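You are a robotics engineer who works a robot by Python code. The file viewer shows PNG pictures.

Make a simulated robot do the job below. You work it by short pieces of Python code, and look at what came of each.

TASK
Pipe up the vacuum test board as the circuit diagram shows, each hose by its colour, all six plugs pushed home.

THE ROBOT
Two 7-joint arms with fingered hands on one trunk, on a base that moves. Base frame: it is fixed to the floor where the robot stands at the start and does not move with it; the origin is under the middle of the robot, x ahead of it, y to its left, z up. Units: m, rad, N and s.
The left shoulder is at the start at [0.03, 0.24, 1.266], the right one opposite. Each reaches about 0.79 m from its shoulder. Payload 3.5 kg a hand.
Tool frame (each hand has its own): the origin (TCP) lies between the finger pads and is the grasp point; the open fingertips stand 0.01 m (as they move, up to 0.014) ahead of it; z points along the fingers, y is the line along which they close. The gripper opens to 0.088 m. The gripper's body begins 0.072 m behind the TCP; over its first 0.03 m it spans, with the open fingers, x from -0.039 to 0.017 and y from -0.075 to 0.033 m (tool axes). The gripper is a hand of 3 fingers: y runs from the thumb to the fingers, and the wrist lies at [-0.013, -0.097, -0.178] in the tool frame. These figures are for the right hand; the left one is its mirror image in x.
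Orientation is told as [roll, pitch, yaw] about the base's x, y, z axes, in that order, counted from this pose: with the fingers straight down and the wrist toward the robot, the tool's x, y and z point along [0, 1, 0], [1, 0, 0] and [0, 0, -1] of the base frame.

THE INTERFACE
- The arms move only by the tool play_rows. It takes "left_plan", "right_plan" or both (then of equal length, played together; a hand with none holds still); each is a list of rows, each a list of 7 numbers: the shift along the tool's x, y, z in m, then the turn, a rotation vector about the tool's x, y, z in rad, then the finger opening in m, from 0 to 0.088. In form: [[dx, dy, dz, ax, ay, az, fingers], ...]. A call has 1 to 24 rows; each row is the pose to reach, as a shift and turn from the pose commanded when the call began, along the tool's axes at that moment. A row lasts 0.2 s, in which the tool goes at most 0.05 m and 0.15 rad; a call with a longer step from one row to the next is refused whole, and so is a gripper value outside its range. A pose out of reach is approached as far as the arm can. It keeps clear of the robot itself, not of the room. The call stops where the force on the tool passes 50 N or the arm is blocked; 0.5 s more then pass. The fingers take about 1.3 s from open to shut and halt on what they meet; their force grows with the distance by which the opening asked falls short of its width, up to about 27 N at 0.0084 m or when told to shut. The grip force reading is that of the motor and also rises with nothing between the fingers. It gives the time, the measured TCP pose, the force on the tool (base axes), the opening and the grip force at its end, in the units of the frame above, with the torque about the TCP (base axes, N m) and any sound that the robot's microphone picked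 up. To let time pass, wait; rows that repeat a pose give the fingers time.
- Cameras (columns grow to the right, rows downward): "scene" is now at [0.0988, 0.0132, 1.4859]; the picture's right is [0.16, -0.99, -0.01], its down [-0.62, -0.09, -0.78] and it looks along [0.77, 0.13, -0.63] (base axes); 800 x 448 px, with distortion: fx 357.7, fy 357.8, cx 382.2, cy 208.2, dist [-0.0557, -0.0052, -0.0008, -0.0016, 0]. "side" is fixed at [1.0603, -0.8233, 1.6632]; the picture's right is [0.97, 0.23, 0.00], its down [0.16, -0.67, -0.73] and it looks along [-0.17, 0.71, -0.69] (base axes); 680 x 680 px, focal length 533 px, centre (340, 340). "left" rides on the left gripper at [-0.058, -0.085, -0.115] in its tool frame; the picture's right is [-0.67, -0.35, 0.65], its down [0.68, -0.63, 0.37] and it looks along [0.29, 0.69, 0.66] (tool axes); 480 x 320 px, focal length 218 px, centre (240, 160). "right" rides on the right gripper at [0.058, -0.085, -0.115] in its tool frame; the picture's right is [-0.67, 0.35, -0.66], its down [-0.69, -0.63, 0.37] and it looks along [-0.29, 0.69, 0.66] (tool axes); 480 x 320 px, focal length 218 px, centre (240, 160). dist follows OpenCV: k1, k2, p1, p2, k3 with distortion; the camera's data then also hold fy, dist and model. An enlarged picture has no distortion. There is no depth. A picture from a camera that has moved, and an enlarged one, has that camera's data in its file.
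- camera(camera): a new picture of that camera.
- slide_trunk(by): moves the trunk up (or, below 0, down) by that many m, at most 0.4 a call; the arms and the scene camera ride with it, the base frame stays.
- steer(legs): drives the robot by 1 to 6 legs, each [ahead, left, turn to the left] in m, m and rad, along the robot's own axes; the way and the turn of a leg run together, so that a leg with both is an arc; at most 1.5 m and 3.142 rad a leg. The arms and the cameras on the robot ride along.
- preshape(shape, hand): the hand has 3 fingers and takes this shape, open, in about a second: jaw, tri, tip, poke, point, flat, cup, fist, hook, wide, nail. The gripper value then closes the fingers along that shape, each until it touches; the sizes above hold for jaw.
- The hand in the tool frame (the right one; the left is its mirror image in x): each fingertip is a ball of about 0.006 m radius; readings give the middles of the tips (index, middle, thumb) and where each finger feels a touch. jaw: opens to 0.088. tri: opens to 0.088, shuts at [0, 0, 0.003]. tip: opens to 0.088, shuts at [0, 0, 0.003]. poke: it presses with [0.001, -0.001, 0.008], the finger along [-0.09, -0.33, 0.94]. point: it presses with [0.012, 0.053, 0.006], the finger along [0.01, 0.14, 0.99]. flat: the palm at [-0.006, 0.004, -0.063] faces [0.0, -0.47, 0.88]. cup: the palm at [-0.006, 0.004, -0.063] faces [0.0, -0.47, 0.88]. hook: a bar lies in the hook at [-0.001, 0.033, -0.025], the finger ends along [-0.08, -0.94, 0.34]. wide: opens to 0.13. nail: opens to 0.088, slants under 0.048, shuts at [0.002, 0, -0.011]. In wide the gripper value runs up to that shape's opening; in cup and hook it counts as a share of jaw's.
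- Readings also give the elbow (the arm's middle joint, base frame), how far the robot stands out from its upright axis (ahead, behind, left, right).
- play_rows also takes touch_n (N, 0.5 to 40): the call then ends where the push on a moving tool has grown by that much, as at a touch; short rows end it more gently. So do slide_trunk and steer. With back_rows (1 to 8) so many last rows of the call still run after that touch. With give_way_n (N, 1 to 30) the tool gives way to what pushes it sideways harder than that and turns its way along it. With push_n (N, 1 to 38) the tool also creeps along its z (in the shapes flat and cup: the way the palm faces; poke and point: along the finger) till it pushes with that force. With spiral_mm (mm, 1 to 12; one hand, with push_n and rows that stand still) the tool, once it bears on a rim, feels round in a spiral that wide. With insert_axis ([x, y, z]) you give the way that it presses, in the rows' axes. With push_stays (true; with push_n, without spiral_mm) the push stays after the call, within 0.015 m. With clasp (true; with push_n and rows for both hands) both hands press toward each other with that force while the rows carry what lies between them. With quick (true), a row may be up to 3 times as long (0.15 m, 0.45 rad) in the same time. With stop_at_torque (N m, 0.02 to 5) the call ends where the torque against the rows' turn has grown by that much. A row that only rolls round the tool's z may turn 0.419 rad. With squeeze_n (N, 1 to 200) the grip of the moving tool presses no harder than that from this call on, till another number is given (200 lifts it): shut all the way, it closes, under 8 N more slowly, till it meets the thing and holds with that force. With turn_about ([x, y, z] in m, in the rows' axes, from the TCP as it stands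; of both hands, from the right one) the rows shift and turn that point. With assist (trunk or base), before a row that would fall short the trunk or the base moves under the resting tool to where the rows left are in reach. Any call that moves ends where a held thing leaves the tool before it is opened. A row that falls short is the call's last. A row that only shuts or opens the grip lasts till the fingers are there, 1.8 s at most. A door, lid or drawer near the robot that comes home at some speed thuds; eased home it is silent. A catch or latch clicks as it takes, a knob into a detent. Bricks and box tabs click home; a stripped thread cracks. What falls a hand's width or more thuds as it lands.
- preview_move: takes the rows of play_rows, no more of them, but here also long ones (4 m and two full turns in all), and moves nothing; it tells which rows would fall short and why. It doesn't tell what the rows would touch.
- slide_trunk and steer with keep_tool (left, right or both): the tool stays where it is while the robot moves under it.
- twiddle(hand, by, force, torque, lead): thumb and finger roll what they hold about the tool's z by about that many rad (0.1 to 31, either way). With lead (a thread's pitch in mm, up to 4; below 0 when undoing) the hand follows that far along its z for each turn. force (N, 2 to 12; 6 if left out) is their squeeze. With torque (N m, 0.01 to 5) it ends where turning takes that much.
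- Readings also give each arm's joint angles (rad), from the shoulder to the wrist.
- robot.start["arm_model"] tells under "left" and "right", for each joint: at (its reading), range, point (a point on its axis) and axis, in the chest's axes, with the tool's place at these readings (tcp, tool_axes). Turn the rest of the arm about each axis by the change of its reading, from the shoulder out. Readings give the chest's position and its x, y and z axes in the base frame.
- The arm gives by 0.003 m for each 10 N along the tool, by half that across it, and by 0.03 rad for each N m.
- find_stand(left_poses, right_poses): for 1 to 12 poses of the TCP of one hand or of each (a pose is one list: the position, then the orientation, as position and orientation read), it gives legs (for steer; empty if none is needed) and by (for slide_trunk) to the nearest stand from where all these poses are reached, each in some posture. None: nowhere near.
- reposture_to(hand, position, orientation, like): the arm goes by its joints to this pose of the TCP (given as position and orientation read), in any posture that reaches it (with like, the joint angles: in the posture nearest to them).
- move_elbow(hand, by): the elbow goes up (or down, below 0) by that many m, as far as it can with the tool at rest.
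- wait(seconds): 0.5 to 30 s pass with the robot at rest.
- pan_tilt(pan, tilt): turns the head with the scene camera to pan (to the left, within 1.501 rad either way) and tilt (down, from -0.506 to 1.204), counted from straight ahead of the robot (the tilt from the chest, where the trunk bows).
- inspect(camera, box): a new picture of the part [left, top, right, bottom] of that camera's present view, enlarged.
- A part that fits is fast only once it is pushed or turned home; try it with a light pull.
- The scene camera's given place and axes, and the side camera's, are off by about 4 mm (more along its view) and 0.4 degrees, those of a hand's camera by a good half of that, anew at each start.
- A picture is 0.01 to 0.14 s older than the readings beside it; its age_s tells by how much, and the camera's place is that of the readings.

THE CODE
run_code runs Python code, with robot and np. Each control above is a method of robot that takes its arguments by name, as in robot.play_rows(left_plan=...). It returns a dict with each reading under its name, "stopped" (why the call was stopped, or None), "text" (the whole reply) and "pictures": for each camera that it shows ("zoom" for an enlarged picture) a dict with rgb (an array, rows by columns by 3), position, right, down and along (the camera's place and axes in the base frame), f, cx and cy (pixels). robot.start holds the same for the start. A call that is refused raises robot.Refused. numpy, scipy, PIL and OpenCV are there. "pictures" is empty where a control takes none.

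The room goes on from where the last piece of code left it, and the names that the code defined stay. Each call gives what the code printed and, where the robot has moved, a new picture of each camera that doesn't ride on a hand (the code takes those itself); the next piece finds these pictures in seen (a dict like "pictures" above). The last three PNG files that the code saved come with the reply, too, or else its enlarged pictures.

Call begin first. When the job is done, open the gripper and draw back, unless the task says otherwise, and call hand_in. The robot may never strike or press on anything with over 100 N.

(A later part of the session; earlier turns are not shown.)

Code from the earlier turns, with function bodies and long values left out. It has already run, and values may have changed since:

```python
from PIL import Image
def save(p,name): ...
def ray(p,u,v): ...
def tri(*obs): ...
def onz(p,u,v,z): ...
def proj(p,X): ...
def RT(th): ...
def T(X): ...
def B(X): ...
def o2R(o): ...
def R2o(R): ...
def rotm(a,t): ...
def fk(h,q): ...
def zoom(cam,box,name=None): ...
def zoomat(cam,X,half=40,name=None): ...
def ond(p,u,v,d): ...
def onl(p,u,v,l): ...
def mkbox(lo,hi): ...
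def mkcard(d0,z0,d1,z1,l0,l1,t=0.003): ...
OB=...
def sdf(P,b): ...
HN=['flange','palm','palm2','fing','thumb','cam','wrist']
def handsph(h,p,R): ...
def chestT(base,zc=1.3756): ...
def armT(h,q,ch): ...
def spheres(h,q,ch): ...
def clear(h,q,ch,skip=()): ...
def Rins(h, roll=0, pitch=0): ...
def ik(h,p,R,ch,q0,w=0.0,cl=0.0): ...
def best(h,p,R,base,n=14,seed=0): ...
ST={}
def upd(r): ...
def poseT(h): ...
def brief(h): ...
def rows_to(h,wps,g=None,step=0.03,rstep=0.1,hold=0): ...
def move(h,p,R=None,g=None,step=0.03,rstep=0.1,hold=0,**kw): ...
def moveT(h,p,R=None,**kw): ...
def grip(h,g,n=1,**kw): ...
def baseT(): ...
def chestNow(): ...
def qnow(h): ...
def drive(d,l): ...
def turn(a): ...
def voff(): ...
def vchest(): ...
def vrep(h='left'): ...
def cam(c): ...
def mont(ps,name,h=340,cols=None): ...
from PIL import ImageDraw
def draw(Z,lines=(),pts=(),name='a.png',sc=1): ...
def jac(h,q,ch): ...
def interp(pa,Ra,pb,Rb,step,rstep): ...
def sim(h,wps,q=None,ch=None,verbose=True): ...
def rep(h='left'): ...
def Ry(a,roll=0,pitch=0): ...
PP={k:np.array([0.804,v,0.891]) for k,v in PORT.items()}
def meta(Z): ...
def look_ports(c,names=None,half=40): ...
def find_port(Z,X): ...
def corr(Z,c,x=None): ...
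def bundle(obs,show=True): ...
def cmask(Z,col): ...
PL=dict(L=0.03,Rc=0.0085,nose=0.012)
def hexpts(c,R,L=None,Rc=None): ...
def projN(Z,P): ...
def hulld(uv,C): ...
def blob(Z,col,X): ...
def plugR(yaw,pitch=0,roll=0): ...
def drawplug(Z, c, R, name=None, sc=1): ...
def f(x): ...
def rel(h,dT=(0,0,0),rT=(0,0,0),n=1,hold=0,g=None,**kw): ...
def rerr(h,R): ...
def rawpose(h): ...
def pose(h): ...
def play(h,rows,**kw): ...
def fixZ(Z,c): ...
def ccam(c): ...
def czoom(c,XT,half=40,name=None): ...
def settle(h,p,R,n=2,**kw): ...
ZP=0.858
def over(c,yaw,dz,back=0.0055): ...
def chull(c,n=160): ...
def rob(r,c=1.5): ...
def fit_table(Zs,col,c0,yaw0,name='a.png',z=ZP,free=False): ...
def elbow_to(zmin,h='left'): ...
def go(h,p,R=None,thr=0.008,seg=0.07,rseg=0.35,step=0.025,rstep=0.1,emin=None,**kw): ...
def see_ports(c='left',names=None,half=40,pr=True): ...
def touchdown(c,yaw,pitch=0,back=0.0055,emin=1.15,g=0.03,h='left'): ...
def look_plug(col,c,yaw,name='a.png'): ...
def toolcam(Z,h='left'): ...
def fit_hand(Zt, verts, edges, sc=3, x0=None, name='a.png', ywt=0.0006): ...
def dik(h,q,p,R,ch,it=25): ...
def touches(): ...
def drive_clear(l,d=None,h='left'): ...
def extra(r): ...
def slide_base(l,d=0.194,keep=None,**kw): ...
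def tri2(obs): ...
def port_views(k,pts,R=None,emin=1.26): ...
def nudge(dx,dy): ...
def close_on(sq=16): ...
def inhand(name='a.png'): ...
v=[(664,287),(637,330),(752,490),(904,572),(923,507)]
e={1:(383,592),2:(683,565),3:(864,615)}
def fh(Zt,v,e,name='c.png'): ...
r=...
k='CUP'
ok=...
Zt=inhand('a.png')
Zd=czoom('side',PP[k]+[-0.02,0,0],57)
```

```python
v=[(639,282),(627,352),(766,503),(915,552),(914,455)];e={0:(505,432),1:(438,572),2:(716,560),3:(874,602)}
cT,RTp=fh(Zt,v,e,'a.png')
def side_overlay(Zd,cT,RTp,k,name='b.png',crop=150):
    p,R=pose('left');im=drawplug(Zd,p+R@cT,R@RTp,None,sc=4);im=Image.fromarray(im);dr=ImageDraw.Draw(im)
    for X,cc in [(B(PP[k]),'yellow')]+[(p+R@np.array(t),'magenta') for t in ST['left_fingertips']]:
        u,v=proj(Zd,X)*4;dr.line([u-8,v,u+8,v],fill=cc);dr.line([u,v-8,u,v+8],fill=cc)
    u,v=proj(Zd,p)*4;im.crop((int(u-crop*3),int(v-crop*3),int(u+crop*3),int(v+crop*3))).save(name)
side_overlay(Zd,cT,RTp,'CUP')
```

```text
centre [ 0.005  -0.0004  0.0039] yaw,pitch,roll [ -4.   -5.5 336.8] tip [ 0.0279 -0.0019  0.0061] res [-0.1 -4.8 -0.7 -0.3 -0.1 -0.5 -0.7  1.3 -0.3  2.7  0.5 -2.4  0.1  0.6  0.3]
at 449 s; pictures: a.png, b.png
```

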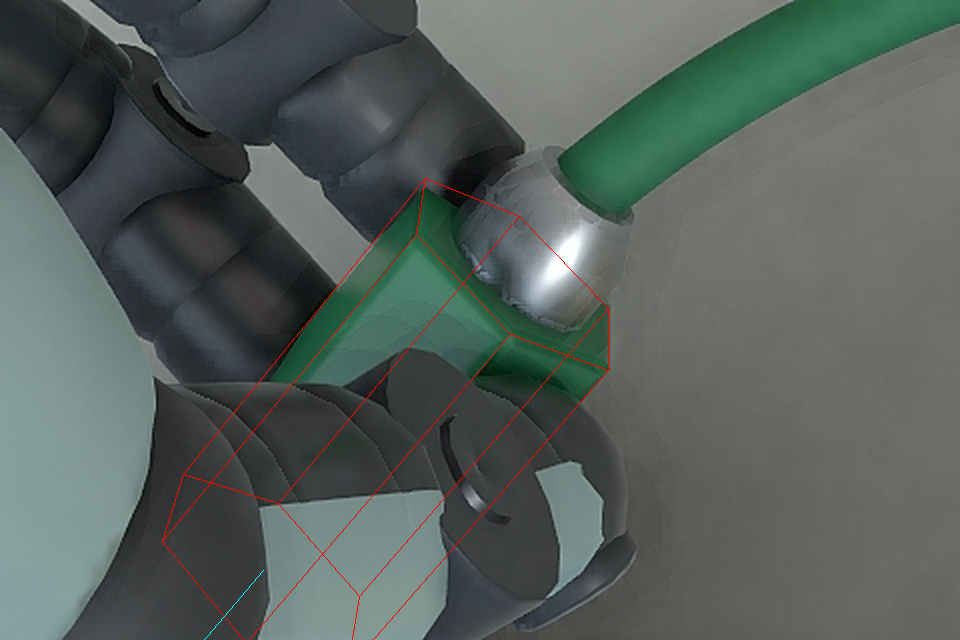

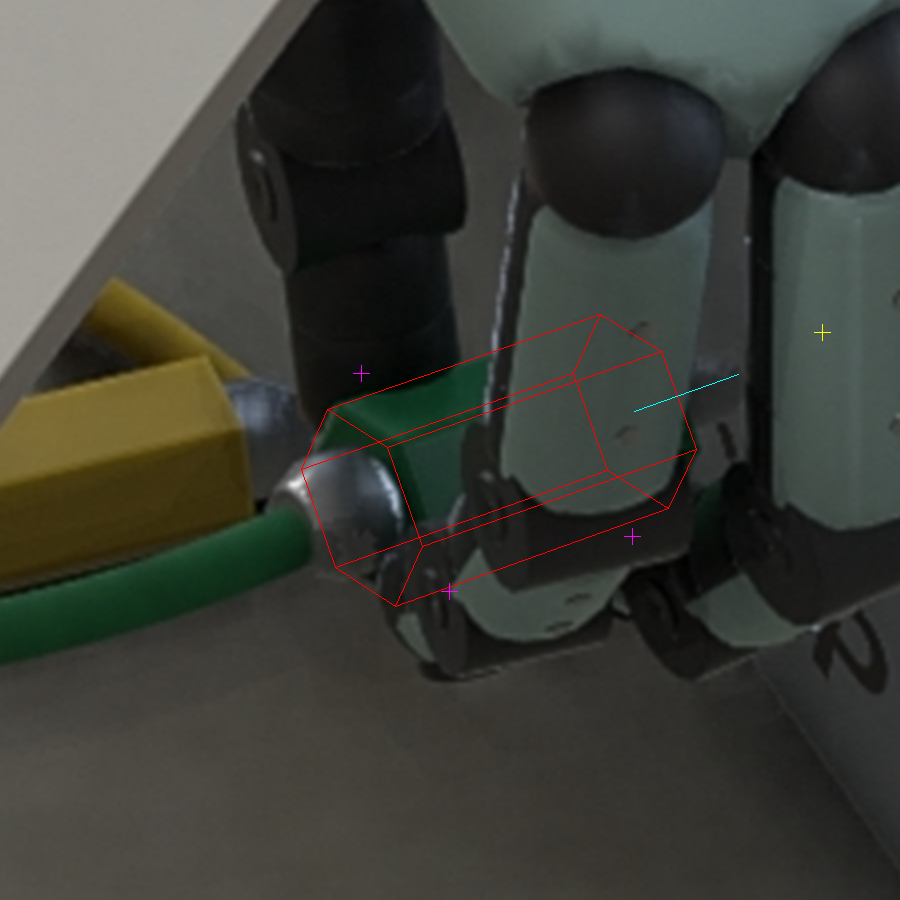

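```python
NRM=np.array([1,0.003,0.]);NRM/=np.linalg.norm(NRM)
def align(k,cT,RTp,gap=0.003,R_base=None,thr=0.004):
    Rb=Ry(0) if R_base is None else R_base;a=Rb@RTp[:,0];w=np.cross(a,NRM);Rn=rotm(w/np.linalg.norm(w),np.arcsin(np.linalg.norm(w)))@Rb
    tip=cT+RTp[:,0]*(PL['L']/2+PL['nose']);p=PP[k]-NRM*gap-Rn@tip
    ok=go('left',p,Rn,thr=thr,step=0.005,rstep=0.03)
    if ok:
        for i in range(3): moveT('left',p,Rn)
    tipnow(k,cT,RTp);return ok
def tipnow(k,cT,RTp):
    p,R=poseT('left');tip=p+R@(cT+RTp[:,0]*(PL['L']/2+PL['nose']));print('   tip-port mm',((tip-PP[k])*1000).round(1),'axis',(R@RTp[:,0]).round(3),'F',T(ST['left_force']).round(1),'Tq',T(ST['left_torque']).round(2));return tip-PP[k]
PP['CUP']=np.array([0.8113,-0.7659,0.8944])
if align('CUP',cT,RTp):
    r=rel('left',NRM*0.009,n=12,touch_n=3);tipnow('CUP',cT,RTp);touches()
Zt=inhand('a.png');Zd=czoom('side',PP[k]+[-0.02,0,0],57);side_overlay(Zd,cT,RTp,'CUP')
```

```text
t=449.9 left pT=[ 0.78   -0.7659  0.8975] elbowT=[ 0.7261 -0.4829  1.2883] F_T=[ 0.   0.4 -0.2] w=0.0092 gf=15.8 q=[-0.15  1.35 -0.66  1.37  2.   -0.12 -0.68] stop=None
   clear [(0.014, 'prop', 'cam'), (0.021, 'boxes', 'fing'), (0.021, 'chart', 'fore5')]
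   tip-port mm [-3.   0.   0.3] axis [1.    0.004 0.006] F [ 0.8 -0.2  0. ] Tq [0.   0.   0.03]
  > stopped in row 11 (left hand): the force on the tool changed by as much as was asked; the commanded pose now lies on the row's line, as far along as the tool got
   tip-port mm [ 1.4  0.  -1.1] axis [1.    0.004 0.006] F [-2.6 -0.1  0.3] Tq [ 0.01 -0.05 -0.02]
   tips [[-0.0056, 0.0096, 0.003], [0.0098, 0.0088, 0.0025], [-0.0015, -0.0109, 0.002]] touch [[-0.0061, 0.0075, 0.003], [0.0084, 0.0059, 0.0027], [-0.0005, -0.0071, 0.0027]]
at 454 s; pictures: scene, side, a.png, b.png
```

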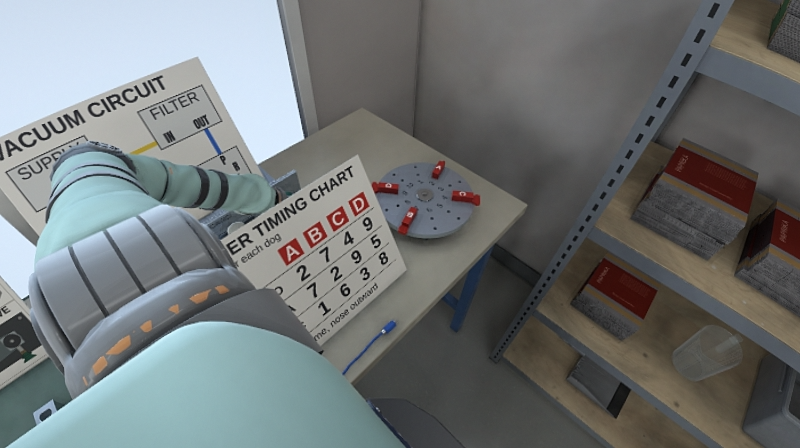

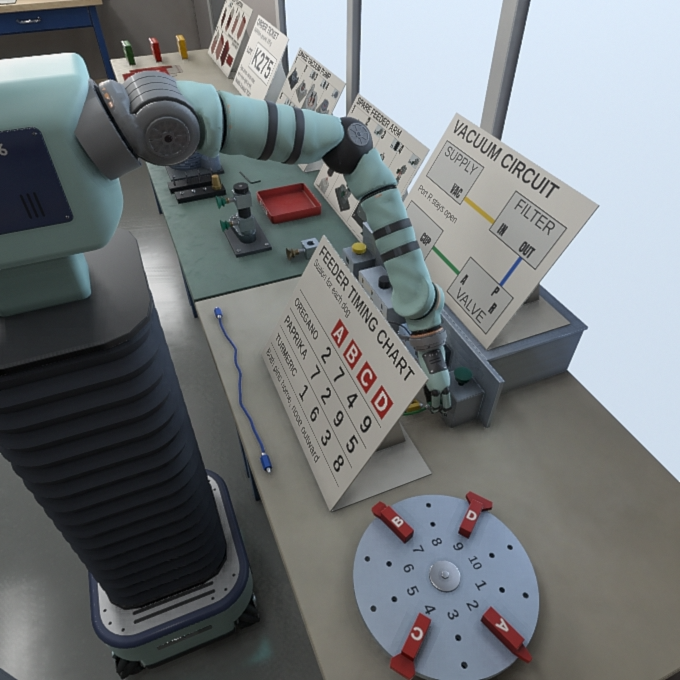

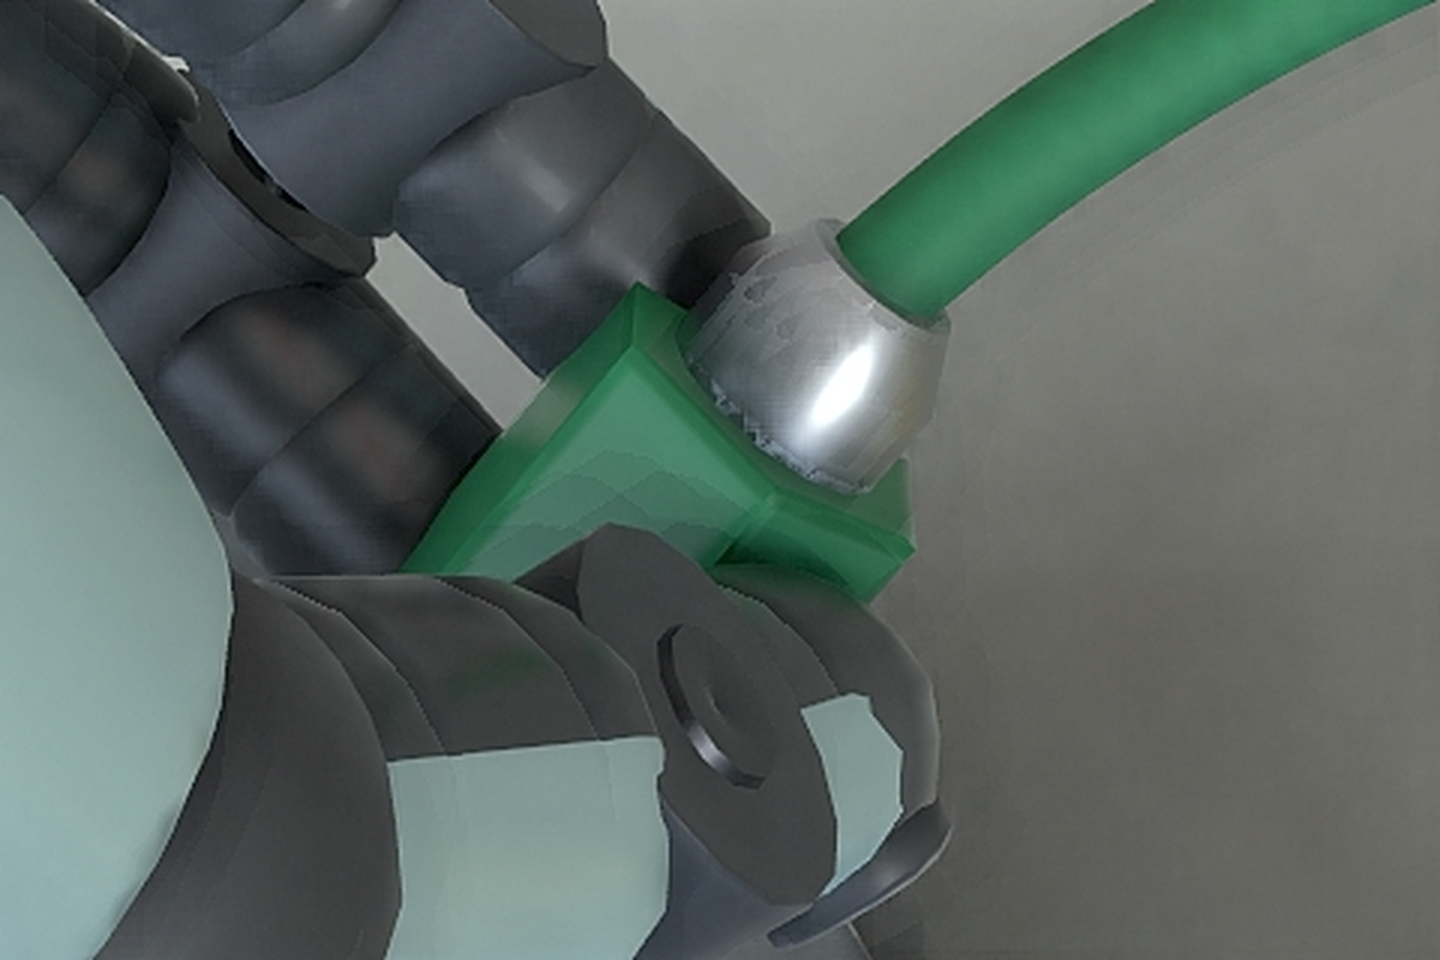

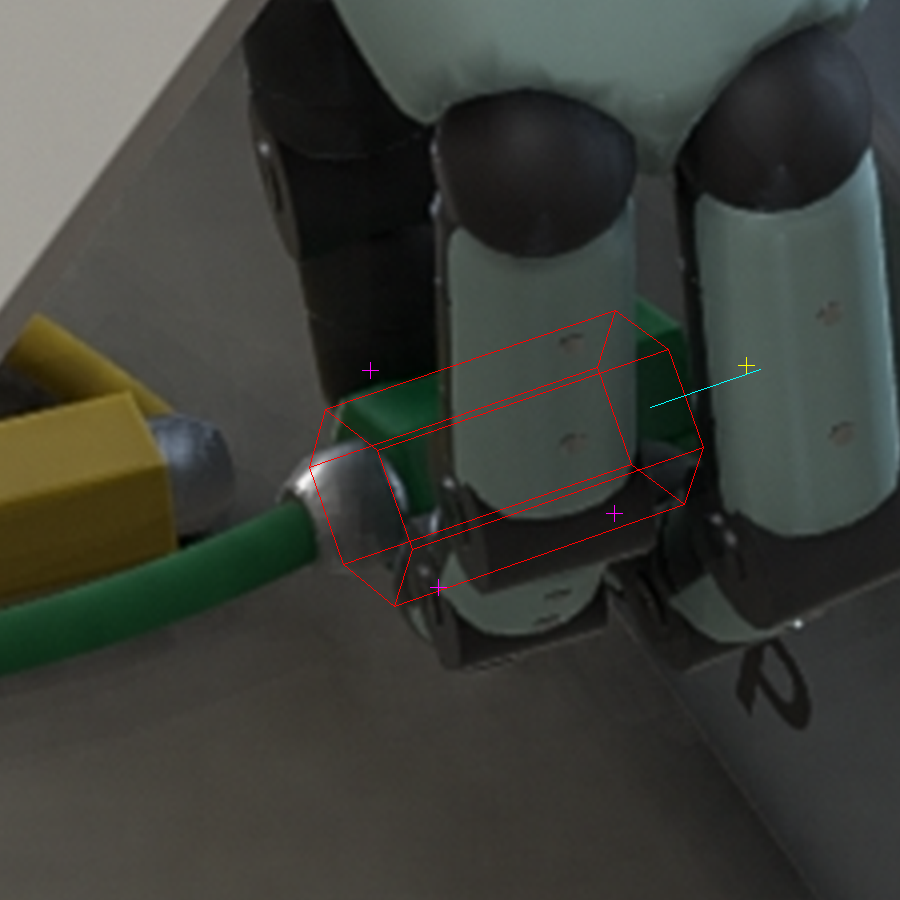

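```python
def meanF():
    for kk in ST:
        if kk.startswith('left') and 'mean' in kk: return kk,ST[kk]
def push_steps(k,cT,RTp,n,ds=0.0015,fmax=14):
    for i in range(n):
        r=rel('left',NRM*ds,n=1,hold=3);tipnow(k,cT,RTp);F=T(ST['left_force'])
        if np.linalg.norm(F)>fmax or r['stopped']: break
    return r
r=push_steps('CUP',cT,RTp,4,fmax=10);touches();print(r['text'])
Zt=inhand('a.png');Zd=czoom('side',PP[k]+[-0.02,0,0],57);side_overlay(Zd,cT,RTp,'CUP')
```

```text
tip-port mm [ 2.4  0.3 -0.3] axis [1.    0.004 0.006] F [-2.9  0.1 -0.2] Tq [0.02 0.03 0.01]
   tip-port mm [ 3.4  0.2 -0.2] axis [1.    0.001 0.006] F [-3.9 -0.6  0.1] Tq [-0.02 -0.01 -0.04]
   tip-port mm [ 4.8  0.1 -0.2] axis [1.    0.003 0.005] F [-6.5 -0.8 -0.1] Tq [-0.02  0.02  0.  ]
   tip-port mm [ 6.1  0.1 -0.1] axis [1.    0.003 0.006] F [-8.  -1.  -0.1] Tq [0.02 0.04 0.  ]
   tips [[-0.0057, 0.0113, 0.0035], [0.0098, 0.0088, 0.0025], [-0.0015, -0.0109, 0.002]] touch [[-0.0064, 0.0066, 0.0033], [0.0089, 0.0061, 0.0032], [-0.0015, -0.0064, 0.002]]
time: 457.9
left_position: [1.0874, -0.1601, 0.8976]
left_orientation: [0.102, -0.002, -1.012]
left_force: [-5.9, -5.5, -0.1]
left_mean force: [-6.48, -4.79, 0.04]
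left_torque: [-0.01, 0.04, 0.0]
left_gripper_width: 0.0092
left_grip_force: 15.8
left_shape: jaw
left_fingertips: [[-0.0057, 0.0113, 0.0035], [0.0098, 0.0088, 0.0025], [-0.0015, -0.0109, 0.002]]
left_touch: [[-0.0064, 0.0066, 0.0033], [0.0089, 0.0061, 0.0032], [-0.0015, -0.0064, 0.002]]
left_joint angles: [-0.178, 1.318, -0.585, 1.33, 2.019, -0.18, -0.724]
left_elbow: [0.8655, 0.0363, 1.2828]
right_position: [0.3318, -0.6377, 0.9512]
right_orientation: [0.002, 0.0, -0.952]
right_force: [-0.2, -0.1, 0.3]
right_mean force: [-0.1, 0.15, -0.02]
right_torque: [-0.03, -0.01, -0.03]
right_gripper_width: 0.0877
right_grip_force: 0.0
right_shape: jaw
right_fingertips: [[0.0055, 0.049, 0.002], [-0.0086, 0.0495, 0.0033], [-0.0003, -0.0498, 0.0013]]
right_joint angles: [-0.562, 0.613, -0.182, 2.3, 0.501, -1.148, 0.749]
right_elbow: [0.0353, -0.3963, 1.1566]
left joints allow a turn about the tool's z of: [1.396, 0.0]
trunk travel left (down, up): [-0.447, 0.008]
robot x, y, heading: [0.4345, -0.2695, -0.95]
stands out: [0.331, 0.265, 0.652, 0.471]
chest position: [0.4196, -0.2476, 1.3723]
chest axes: [[0.5802, -0.8145, -0.0001], [0.8145, 0.5802, 0.0006], [-0.0004, -0.0005, 1.0]]
head pan, tilt: [0.799, 0.848]
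at 458 s; pictures: scene, side, a.png, b.png
```

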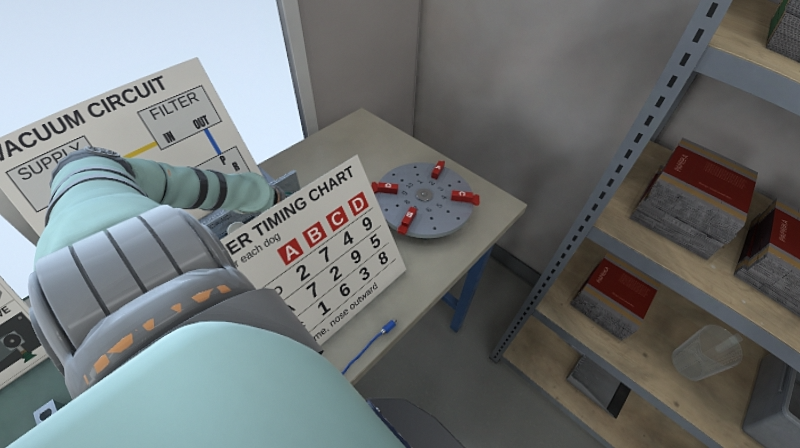

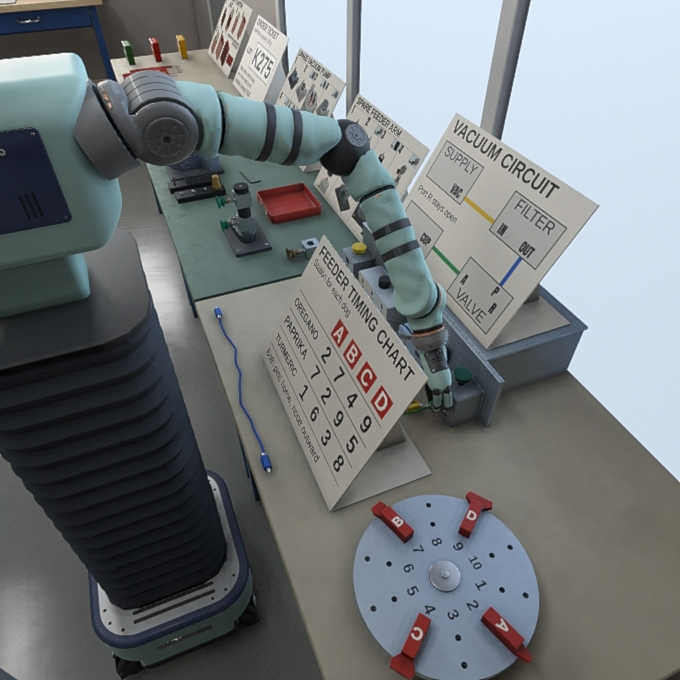

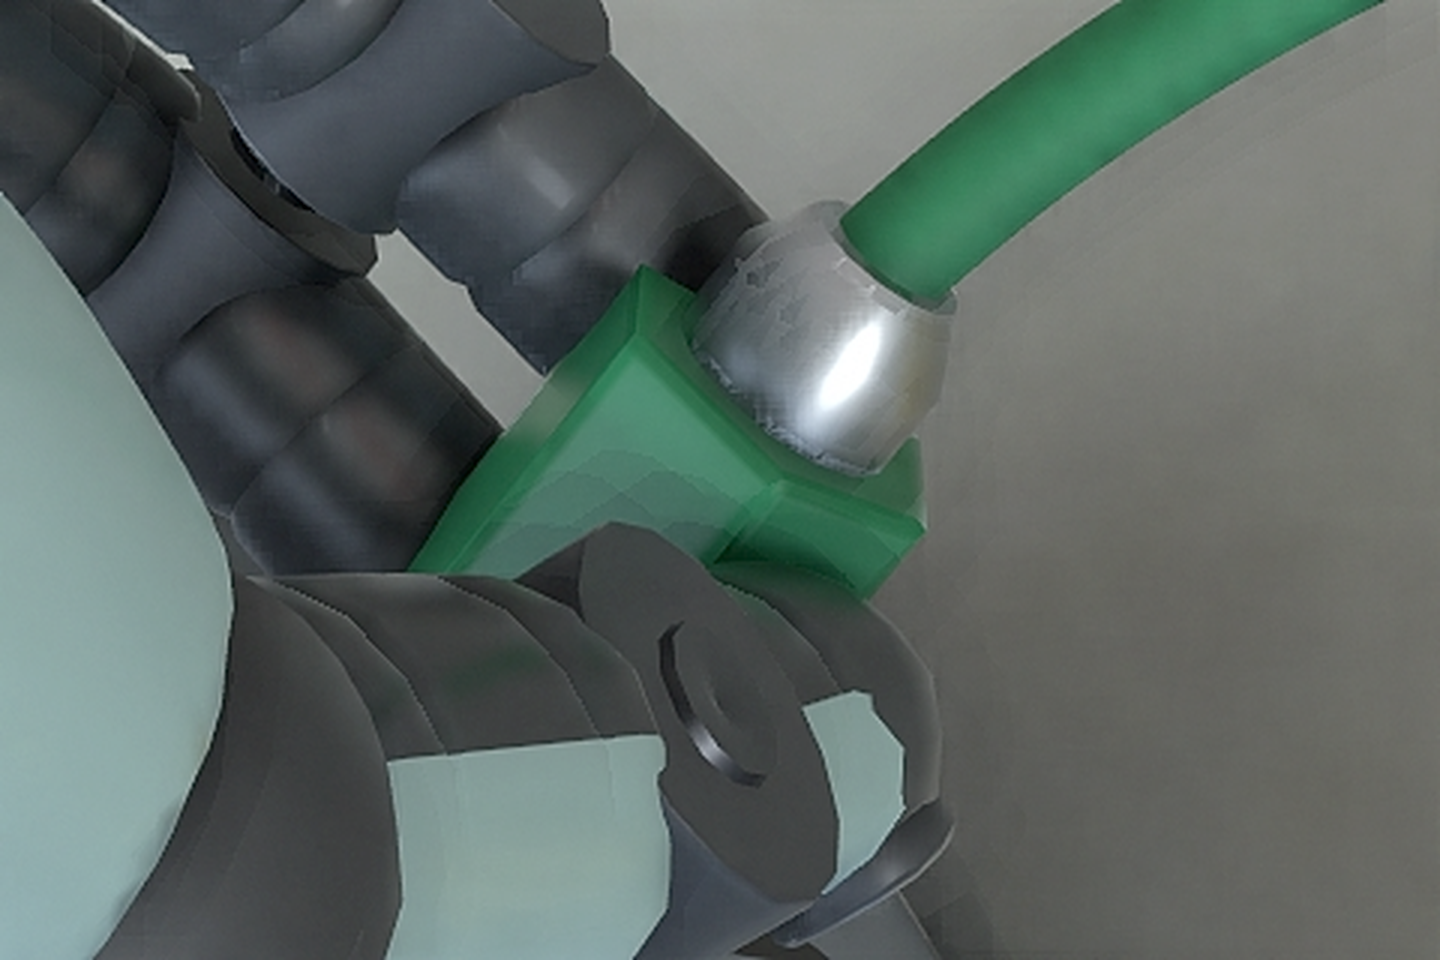

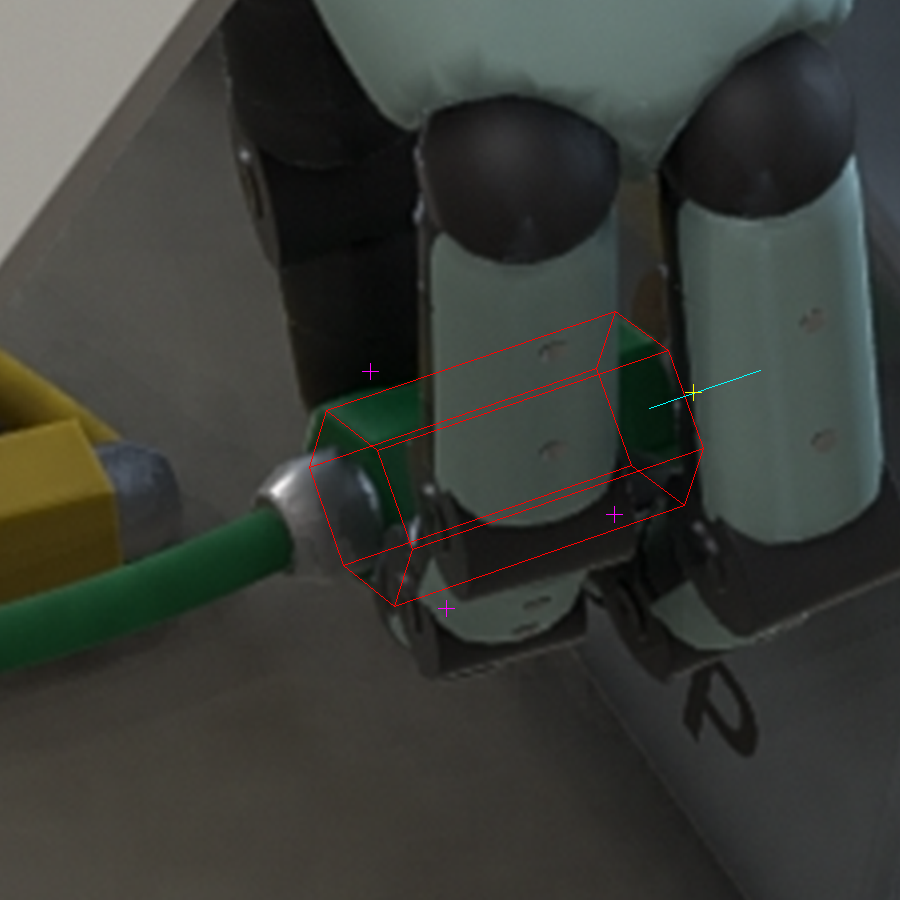

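```python
def tipnow(k,cT,RTp):
    p,R=poseT('left');tip=p+R@(cT+RTp[:,0]*(PL['L']/2+PL['nose']));F=ST['left_mean force'] if 'left_mean force:' in ST['text'] else ST['left_force']
    print('   tip-port mm',((tip-PP[k])*1000).round(1),'axis',(R@RTp[:,0]).round(3),'F',T(F).round(1),'Tq',T(ST['left_torque']).round(2),'w',ST['left_gripper_width']);return tip-PP[k]
grip('left',0.0,n=2,squeeze_n=22);tipnow('CUP',cT,RTp)
r=push_steps('CUP',cT,RTp,5,fmax=17);touches()
Zt=inhand('a.png');Zd=czoom('side',PP[k]+[-0.02,0,0],57);side_overlay(Zd,cT,RTp,'CUP')
```

```text
tip-port mm [ 6.2  0.4 -0. ] axis [1.    0.002 0.005] F [-7.7  0.   0.1] Tq [ 0.02 -0.01  0.04] w 0.0081
   tip-port mm [ 7.3  0.4 -0. ] axis [1.    0.002 0.005] F [-8.6  1.2 -0.3] Tq [0.01 0.04 0.06] w 0.0086
   tip-port mm [ 8.5  0.3 -0.2] axis [1.    0.002 0.003] F [-10.3   1.3   0.6] Tq [0.   0.02 0.05] w 0.0087
   tip-port mm [ 9.6  0.1 -0.1] axis [1.    0.002 0.003] F [-12.    1.    0.3] Tq [-0.    0.03  0.04] w 0.0087
  > heard: snap
   tip-port mm [11.1  0.2 -0. ] axis [1.    0.001 0.006] F [-9.5  1.1  0.2] Tq [-0.01  0.06  0.03] w 0.0087
   tip-port mm [12.3  0.2 -0. ] axis [1.    0.001 0.006] F [-10.8   0.4  -0.3] Tq [-0.01  0.03  0.03] w 0.0087
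   tips [[-0.0062, 0.0094, 0.0023], [0.0094, 0.0091, 0.0029], [-0.0015, -0.0109, 0.002]] touch [[-0.0066, 0.007, 0.0019], [0.009, 0.0058, 0.0032], [-0.0011, -0.0081, 0.0025]]
at 463 s; pictures: scene, side, a.png, b.png
```

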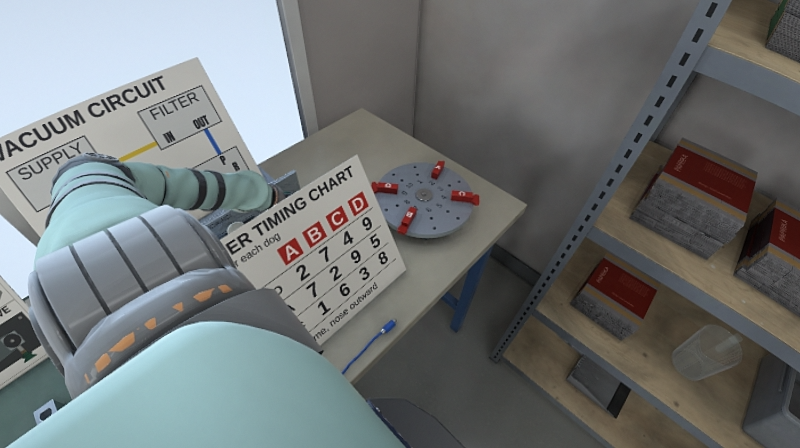

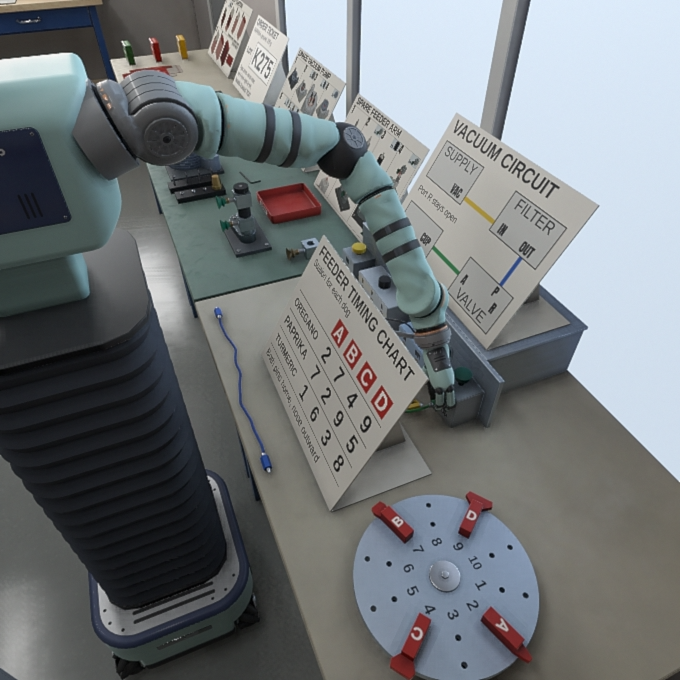

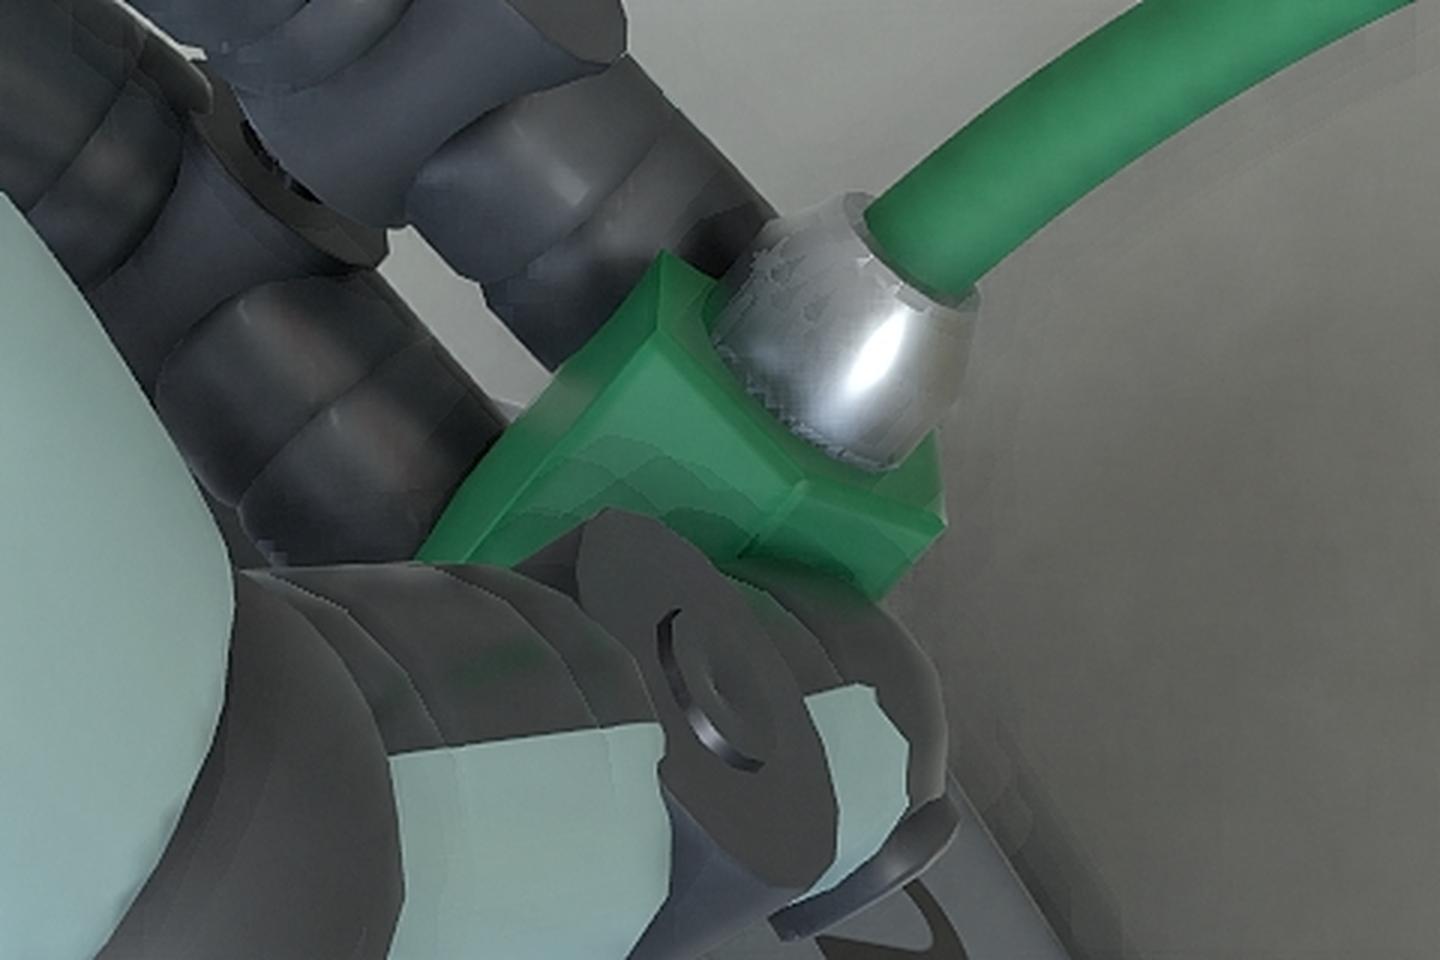

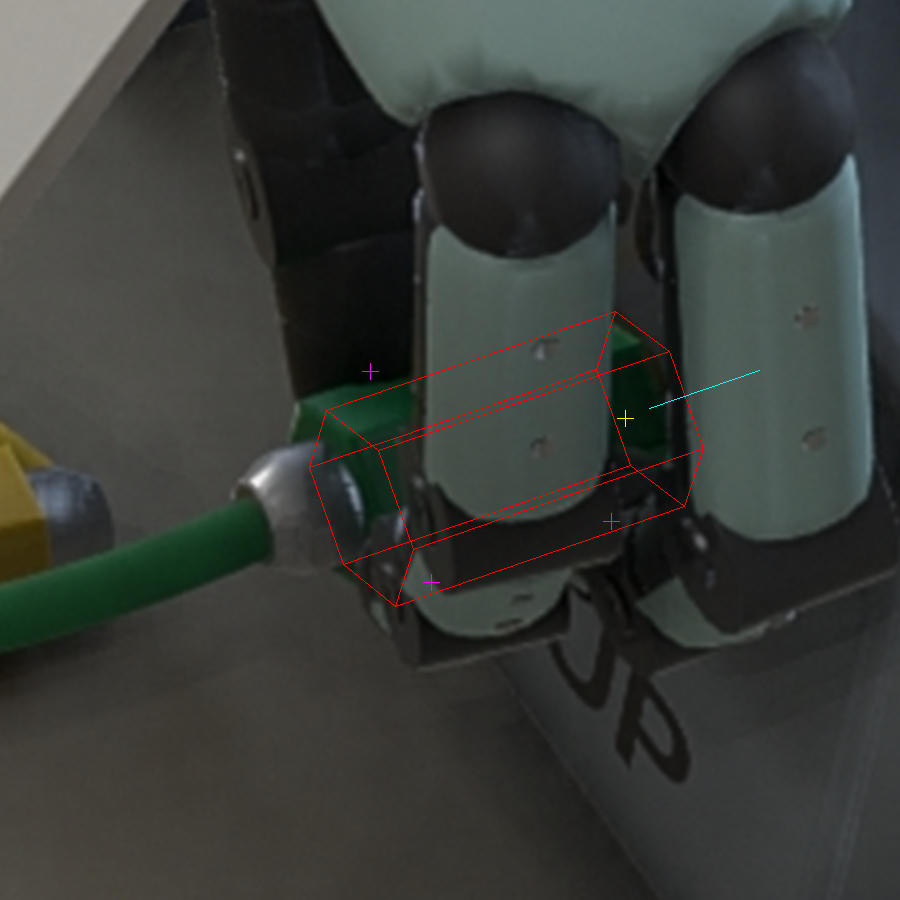

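```python
def Fm(): return T(ST['left_mean force'] if 'left_mean force:' in ST['text'] else ST['left_force'])
def pull_test(k,cT,RTp,F=3.5):
    for i in range(14):
        rel('left',-NRM*0.001,hold=3)
        if i%2==1 or Fm()[0]>F: tipnow(k,cT,RTp)
        if Fm()[0]>F: break
    f=Fm()[0]
    for i in range(6):
        if Fm()[0]<0.7: break
        rel('left',NRM*0.0008,hold=3)
    tipnow(k,cT,RTp);return f
r=push_steps('CUP',cT,RTp,2,ds=0.001,fmax=14)
pull_test('CUP',cT,RTp)
grip('left',0.024,n=2,squeeze_n=16);touches();print(Fm())
p,R=poseT('left');go('left',p+[-0.003,0,0.03],R,thr=0.0,step=0.008)
go('left',PP['CUP']+[-0.035,0.01,0.045],Ry(-10),thr=0.005,emin=1.26)
czoom('side',PP[k]+[-0.02,0,0],57,'a.png');save(cam('left'),'b.png')
```

```text
tip-port mm [12.9  0.1 -0.1] axis [ 1.    -0.004  0.005] F [-14.    0.1  -0.9] Tq [ 0.01  0.05 -0.06] w 0.0088
   tip-port mm [11.5  0.5  0.3] axis [1.    0.003 0.004] F [-7.6  1.6  0.2] Tq [-0.02  0.03  0.08] w 0.0081
   tip-port mm [10.3  0.3  0.6] axis [1.    0.003 0.004] F [-6.7  1.9  0.5] Tq [-0.01  0.06  0.06] w 0.0084
   tip-port mm [9.3 0.3 0.7] axis [1.    0.008 0.006] F [-2.7  1.9  1.3] Tq [0.01 0.03 0.1 ] w 0.0084
   tip-port mm [8.2 0.3 0.7] axis [1.    0.005 0.007] F [0.5 3.5 1.2] Tq [ 0.02 -0.05  0.07] w 0.0086
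   tip-port mm [7.1 0.5 0.6] axis [1.    0.005 0.009] F [2.5 2.6 0. ] Tq [0.   0.02 0.05] w 0.0086
   tip-port mm [5.5 0.6 0.4] axis [1.    0.005 0.009] F [5.6 2.8 0.4] Tq [-0.03 -0.02  0.09] w 0.0087
   tip-port mm [8.7 0.6 0.1] axis [1.    0.006 0.006] F [ 0.3  1.6 -0.4] Tq [-0.01 -0.01  0.02] w 0.0085
   tips [[-0.0048, 0.0163, 0.0026], [0.0095, 0.017, 0.0028], [-0.0003, -0.0198, 0.0016]] touch [[-0.002, 0.0063, 0.0019], [0.0088, 0.0062, 0.0027], [0.0003, -0.0077, 0.002]]
[-0.1202  0.6539  0.1   ]
t=482.0 left pT=[ 0.7883 -0.7657  0.9275] elbowT=[ 0.735  -0.4831  1.3207] F_T=[ 1.  -0.7 -0.6] w=0.0239 gf=0.0 q=[-0.18  1.45 -0.65  1.44  1.98 -0.11 -0.61] stop=None
   clear [(0.022, 'knobs', 'thumb'), (0.024, 'boxes', 'fing'), (0.03, 'prop', 'cam')]
t=482.8 left pT=[ 0.7762 -0.7562  0.9395] elbowT=[ 0.7267 -0.4507  1.295 ] F_T=[ 1.1 -0.3 -0.5] w=0.0239 gf=0.0 q=[-0.35  1.33 -0.29  1.41  2.2  -0.45 -0.83] stop=None
   clear [(0.032, 'knobs', 'thumb'), (0.038, 'chart', 'cam'), (0.041, 'boxes', 'fing')]
at 483 s; pictures: scene, side, a.png, b.png
```

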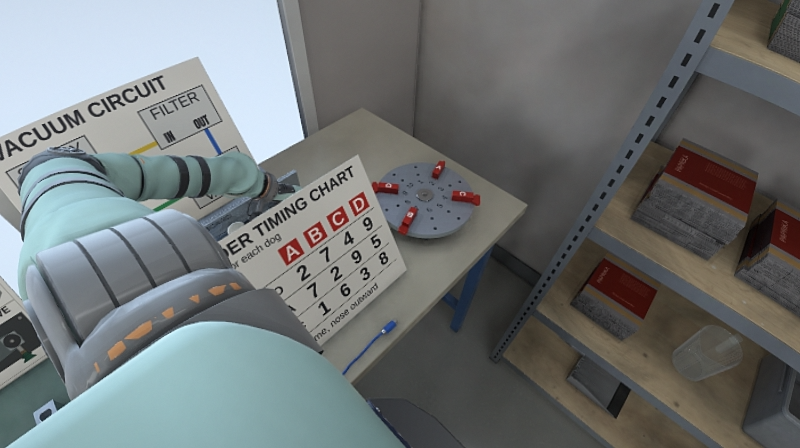

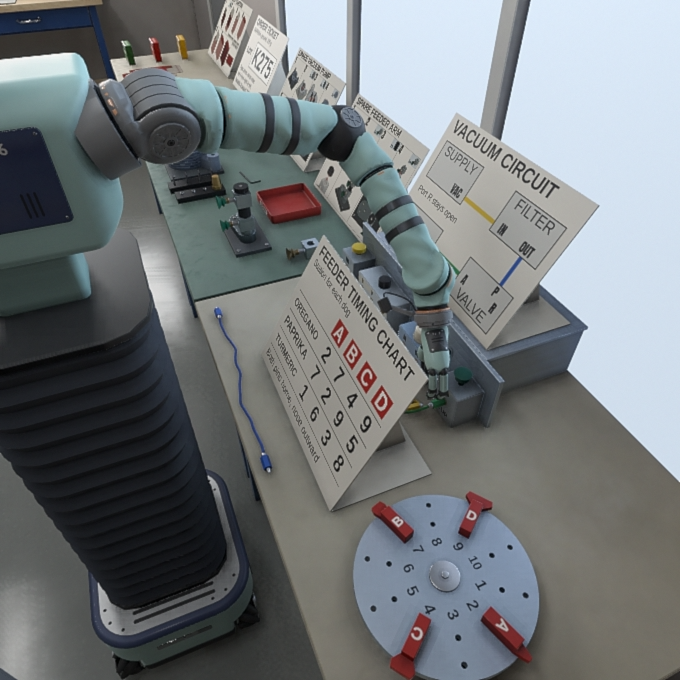

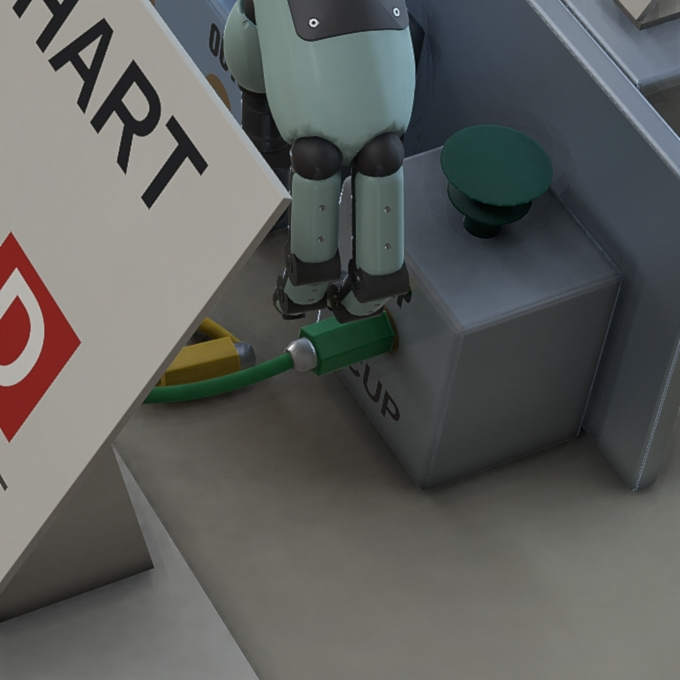

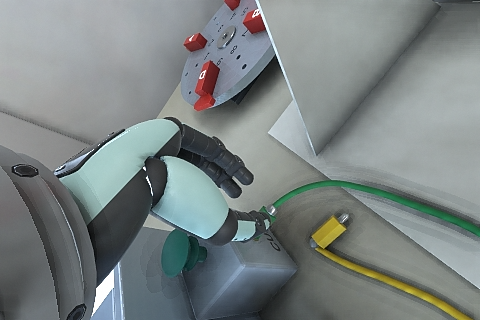

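```python
go('left',PP['CUP']+[-0.03,-0.045,0.05],Ry(-5),thr=0.008,emin=1.26)
czoom('left',PP['CUP']+[-0.012,0,0],50,'a.png')
def exit_gap(lb=-0.17):
    p,R=poseT('left');b=baseT()
    ok=go('left',(0.762,b[1]-0.235,0.945),Ry(-38),thr=0.012,emin=1.26)
    while ok and baseT()[1]<lb-0.03:
        r=slide_base(min(lb,baseT()[1]+0.17),touch_n=5);ok=bool(r) and not r['stopped']
    rep();return ok
if exit_gap(-0.14):
    grip('left',0.03);go('left',(0.68,-0.33,0.96),Ry(20),thr=0.02,emin=1.22)
    P=ccam('left');save(P,'b.png')
```

```text
t=484.0 left pT=[ 0.7819 -0.8112  0.9448] elbowT=[ 0.7278 -0.4991  1.2898] F_T=[ 0.1  0.3 -0.3] w=0.0239 gf=0.1 q=[-0.09  1.35 -0.51  1.32  2.09 -0.42 -0.6 ] stop=None
   clear [(0.031, 'chart', 'cam'), (0.035, 'knobs', 'thumb'), (0.042, 'prop', 'cam')]
t=486.3 left pT=[ 0.7618 -0.7068  0.9442] elbowT=[ 0.7193 -0.4269  1.2806] F_T=[-0.2  0.1 -0.2] w=0.0239 gf=0.1 q=[-0.46  1.24 -0.08  1.34  2.44 -0.95 -1.3 ] stop=None
   clear [(0.034, 'knobs', 'thumb'), (0.051, 'boxes', 'thumb'), (0.051, 'prop', 'fing')]
base [ 0.1977 -0.3051 -1.5749] None
base [ 0.1891 -0.1412 -1.5779] None
t=494.2 left pT=[ 0.7588 -0.3723  0.9442] elbowT=[ 0.7174 -0.0888  1.2801] F_T=[-0.6 -0.2 -0.4] w=0.0239 gf=0.1 q=[-0.46  1.24 -0.08  1.34  2.44 -0.95 -1.29] stop=None
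   clear [(0.037, 'knobs', 'thumb'), (0.053, 'boxes', 'thumb'), (0.063, 'diag', 'wrist')]
t=498.4 left pT=[ 0.6805 -0.3297  0.9598] elbowT=[ 0.7328 -0.1281  1.3938] F_T=[ 0.8 -0.9 -0.7] w=0.0295 gf=0.1 q=[-0.54  1.7  -0.66  2.1   2.57  0.71 -1.12] stop=None
   clear [(0.114, 'chart', 'palm2'), (0.116, 'knobs', 'fing'), (0.118, 'boxes', 'fing')]
at 498 s; pictures: scene, side, a.png, b.png
```

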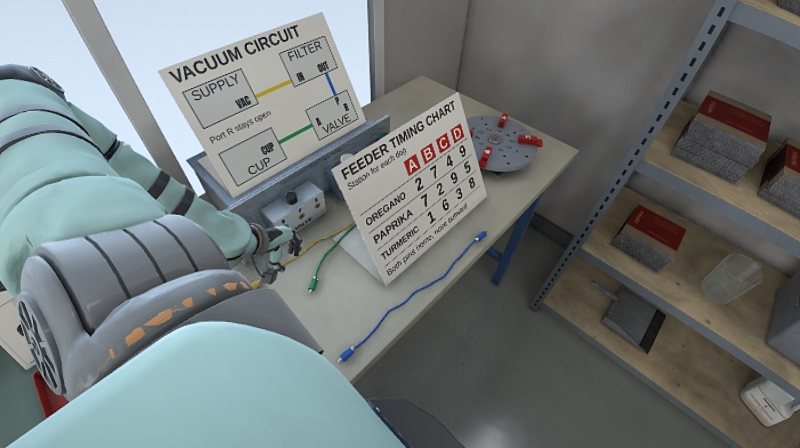

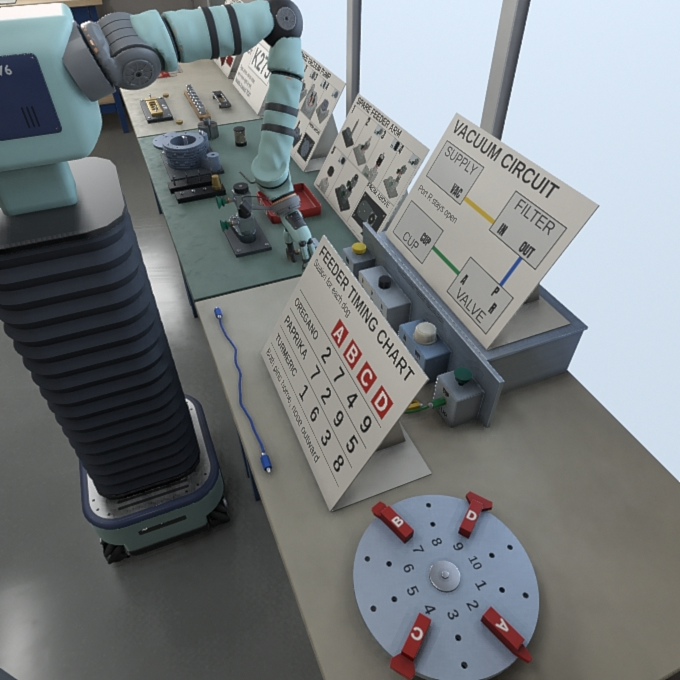

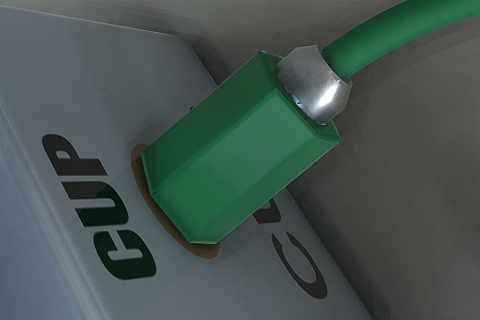

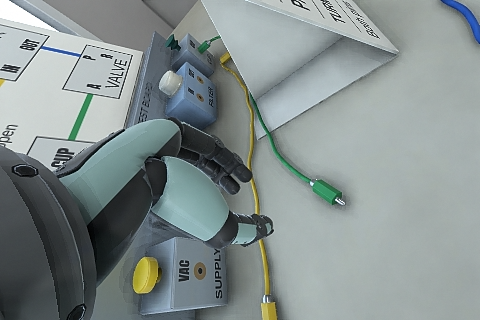

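```python
c0=T(onz(P,325,191,ZP));Z=czoom('left',c0,45);c,yaw=fit_table([Z],'green',c0,130,'a.png')
def handclear(p,R):
    P_,r=handsph('left',np.array(p),R);out=[]
    for kk,b in OB.items():
        if kk=='table':continue
        d=sdf(P_,b)-r;i=d.argmin();out.append((round(float(d[i]),3),kk,HN[i]))
    return sorted(out)[:2]
for y in(yaw,yaw-10,yaw-20,yaw-30): print(round(y),handclear(over(c,yaw,0.003),Ry(y)),handclear(over(c,yaw,0.03),Ry(y)))
sim('left',[(over(c,yaw,0.06),Ry(60)),(over(c,yaw,0.04),Ry(yaw-20)),(over(c,yaw,0.003),Ry(yaw-20))]);
```

```text
plug green [ 0.656  -0.3544] yaw 125.1 roll,dz,pitch [-0.2215 -0.     -0.0001] med 0.47
125 [(-0.016, 'chart', 'cam'), (0.059, 'prop', 'cam')] [(-0.015, 'chart', 'cam'), (0.059, 'prop', 'cam')]
115 [(-0.007, 'chart', 'cam'), (0.068, 'prop', 'cam')] [(0.001, 'chart', 'cam'), (0.067, 'prop', 'cam')]
105 [(0.009, 'chart', 'cam'), (0.082, 'prop', 'cam')] [(0.018, 'chart', 'cam'), (0.081, 'prop', 'cam')]
95 [(0.027, 'chart', 'cam'), (0.099, 'prop', 'cam')] [(0.036, 'chart', 'cam'), (0.097, 'prop', 'cam')]
   sim [ 0.6592 -0.3589  0.918 ] q [-0.2   1.34 -0.77  2.06  2.83  1.43 -1.38] elb [ 0.721 -0.133  1.284] (0.087, 'table', 'fing') 0.0
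   sim [ 0.6592 -0.3589  0.898 ] q [-0.11  1.04 -0.6   1.87  2.83  2.05 -1.35] elb [ 0.685 -0.148  1.207] (0.022, 'chart', 'cam') 0.0
   sim [ 0.6592 -0.3589  0.861 ] q [-0.1   0.95 -0.61  1.73  2.81  1.95 -1.33] elb [ 0.668 -0.147  1.184] (0.009, 'chart', 'cam') 0.0
at 498 s; pictures: a.png
```

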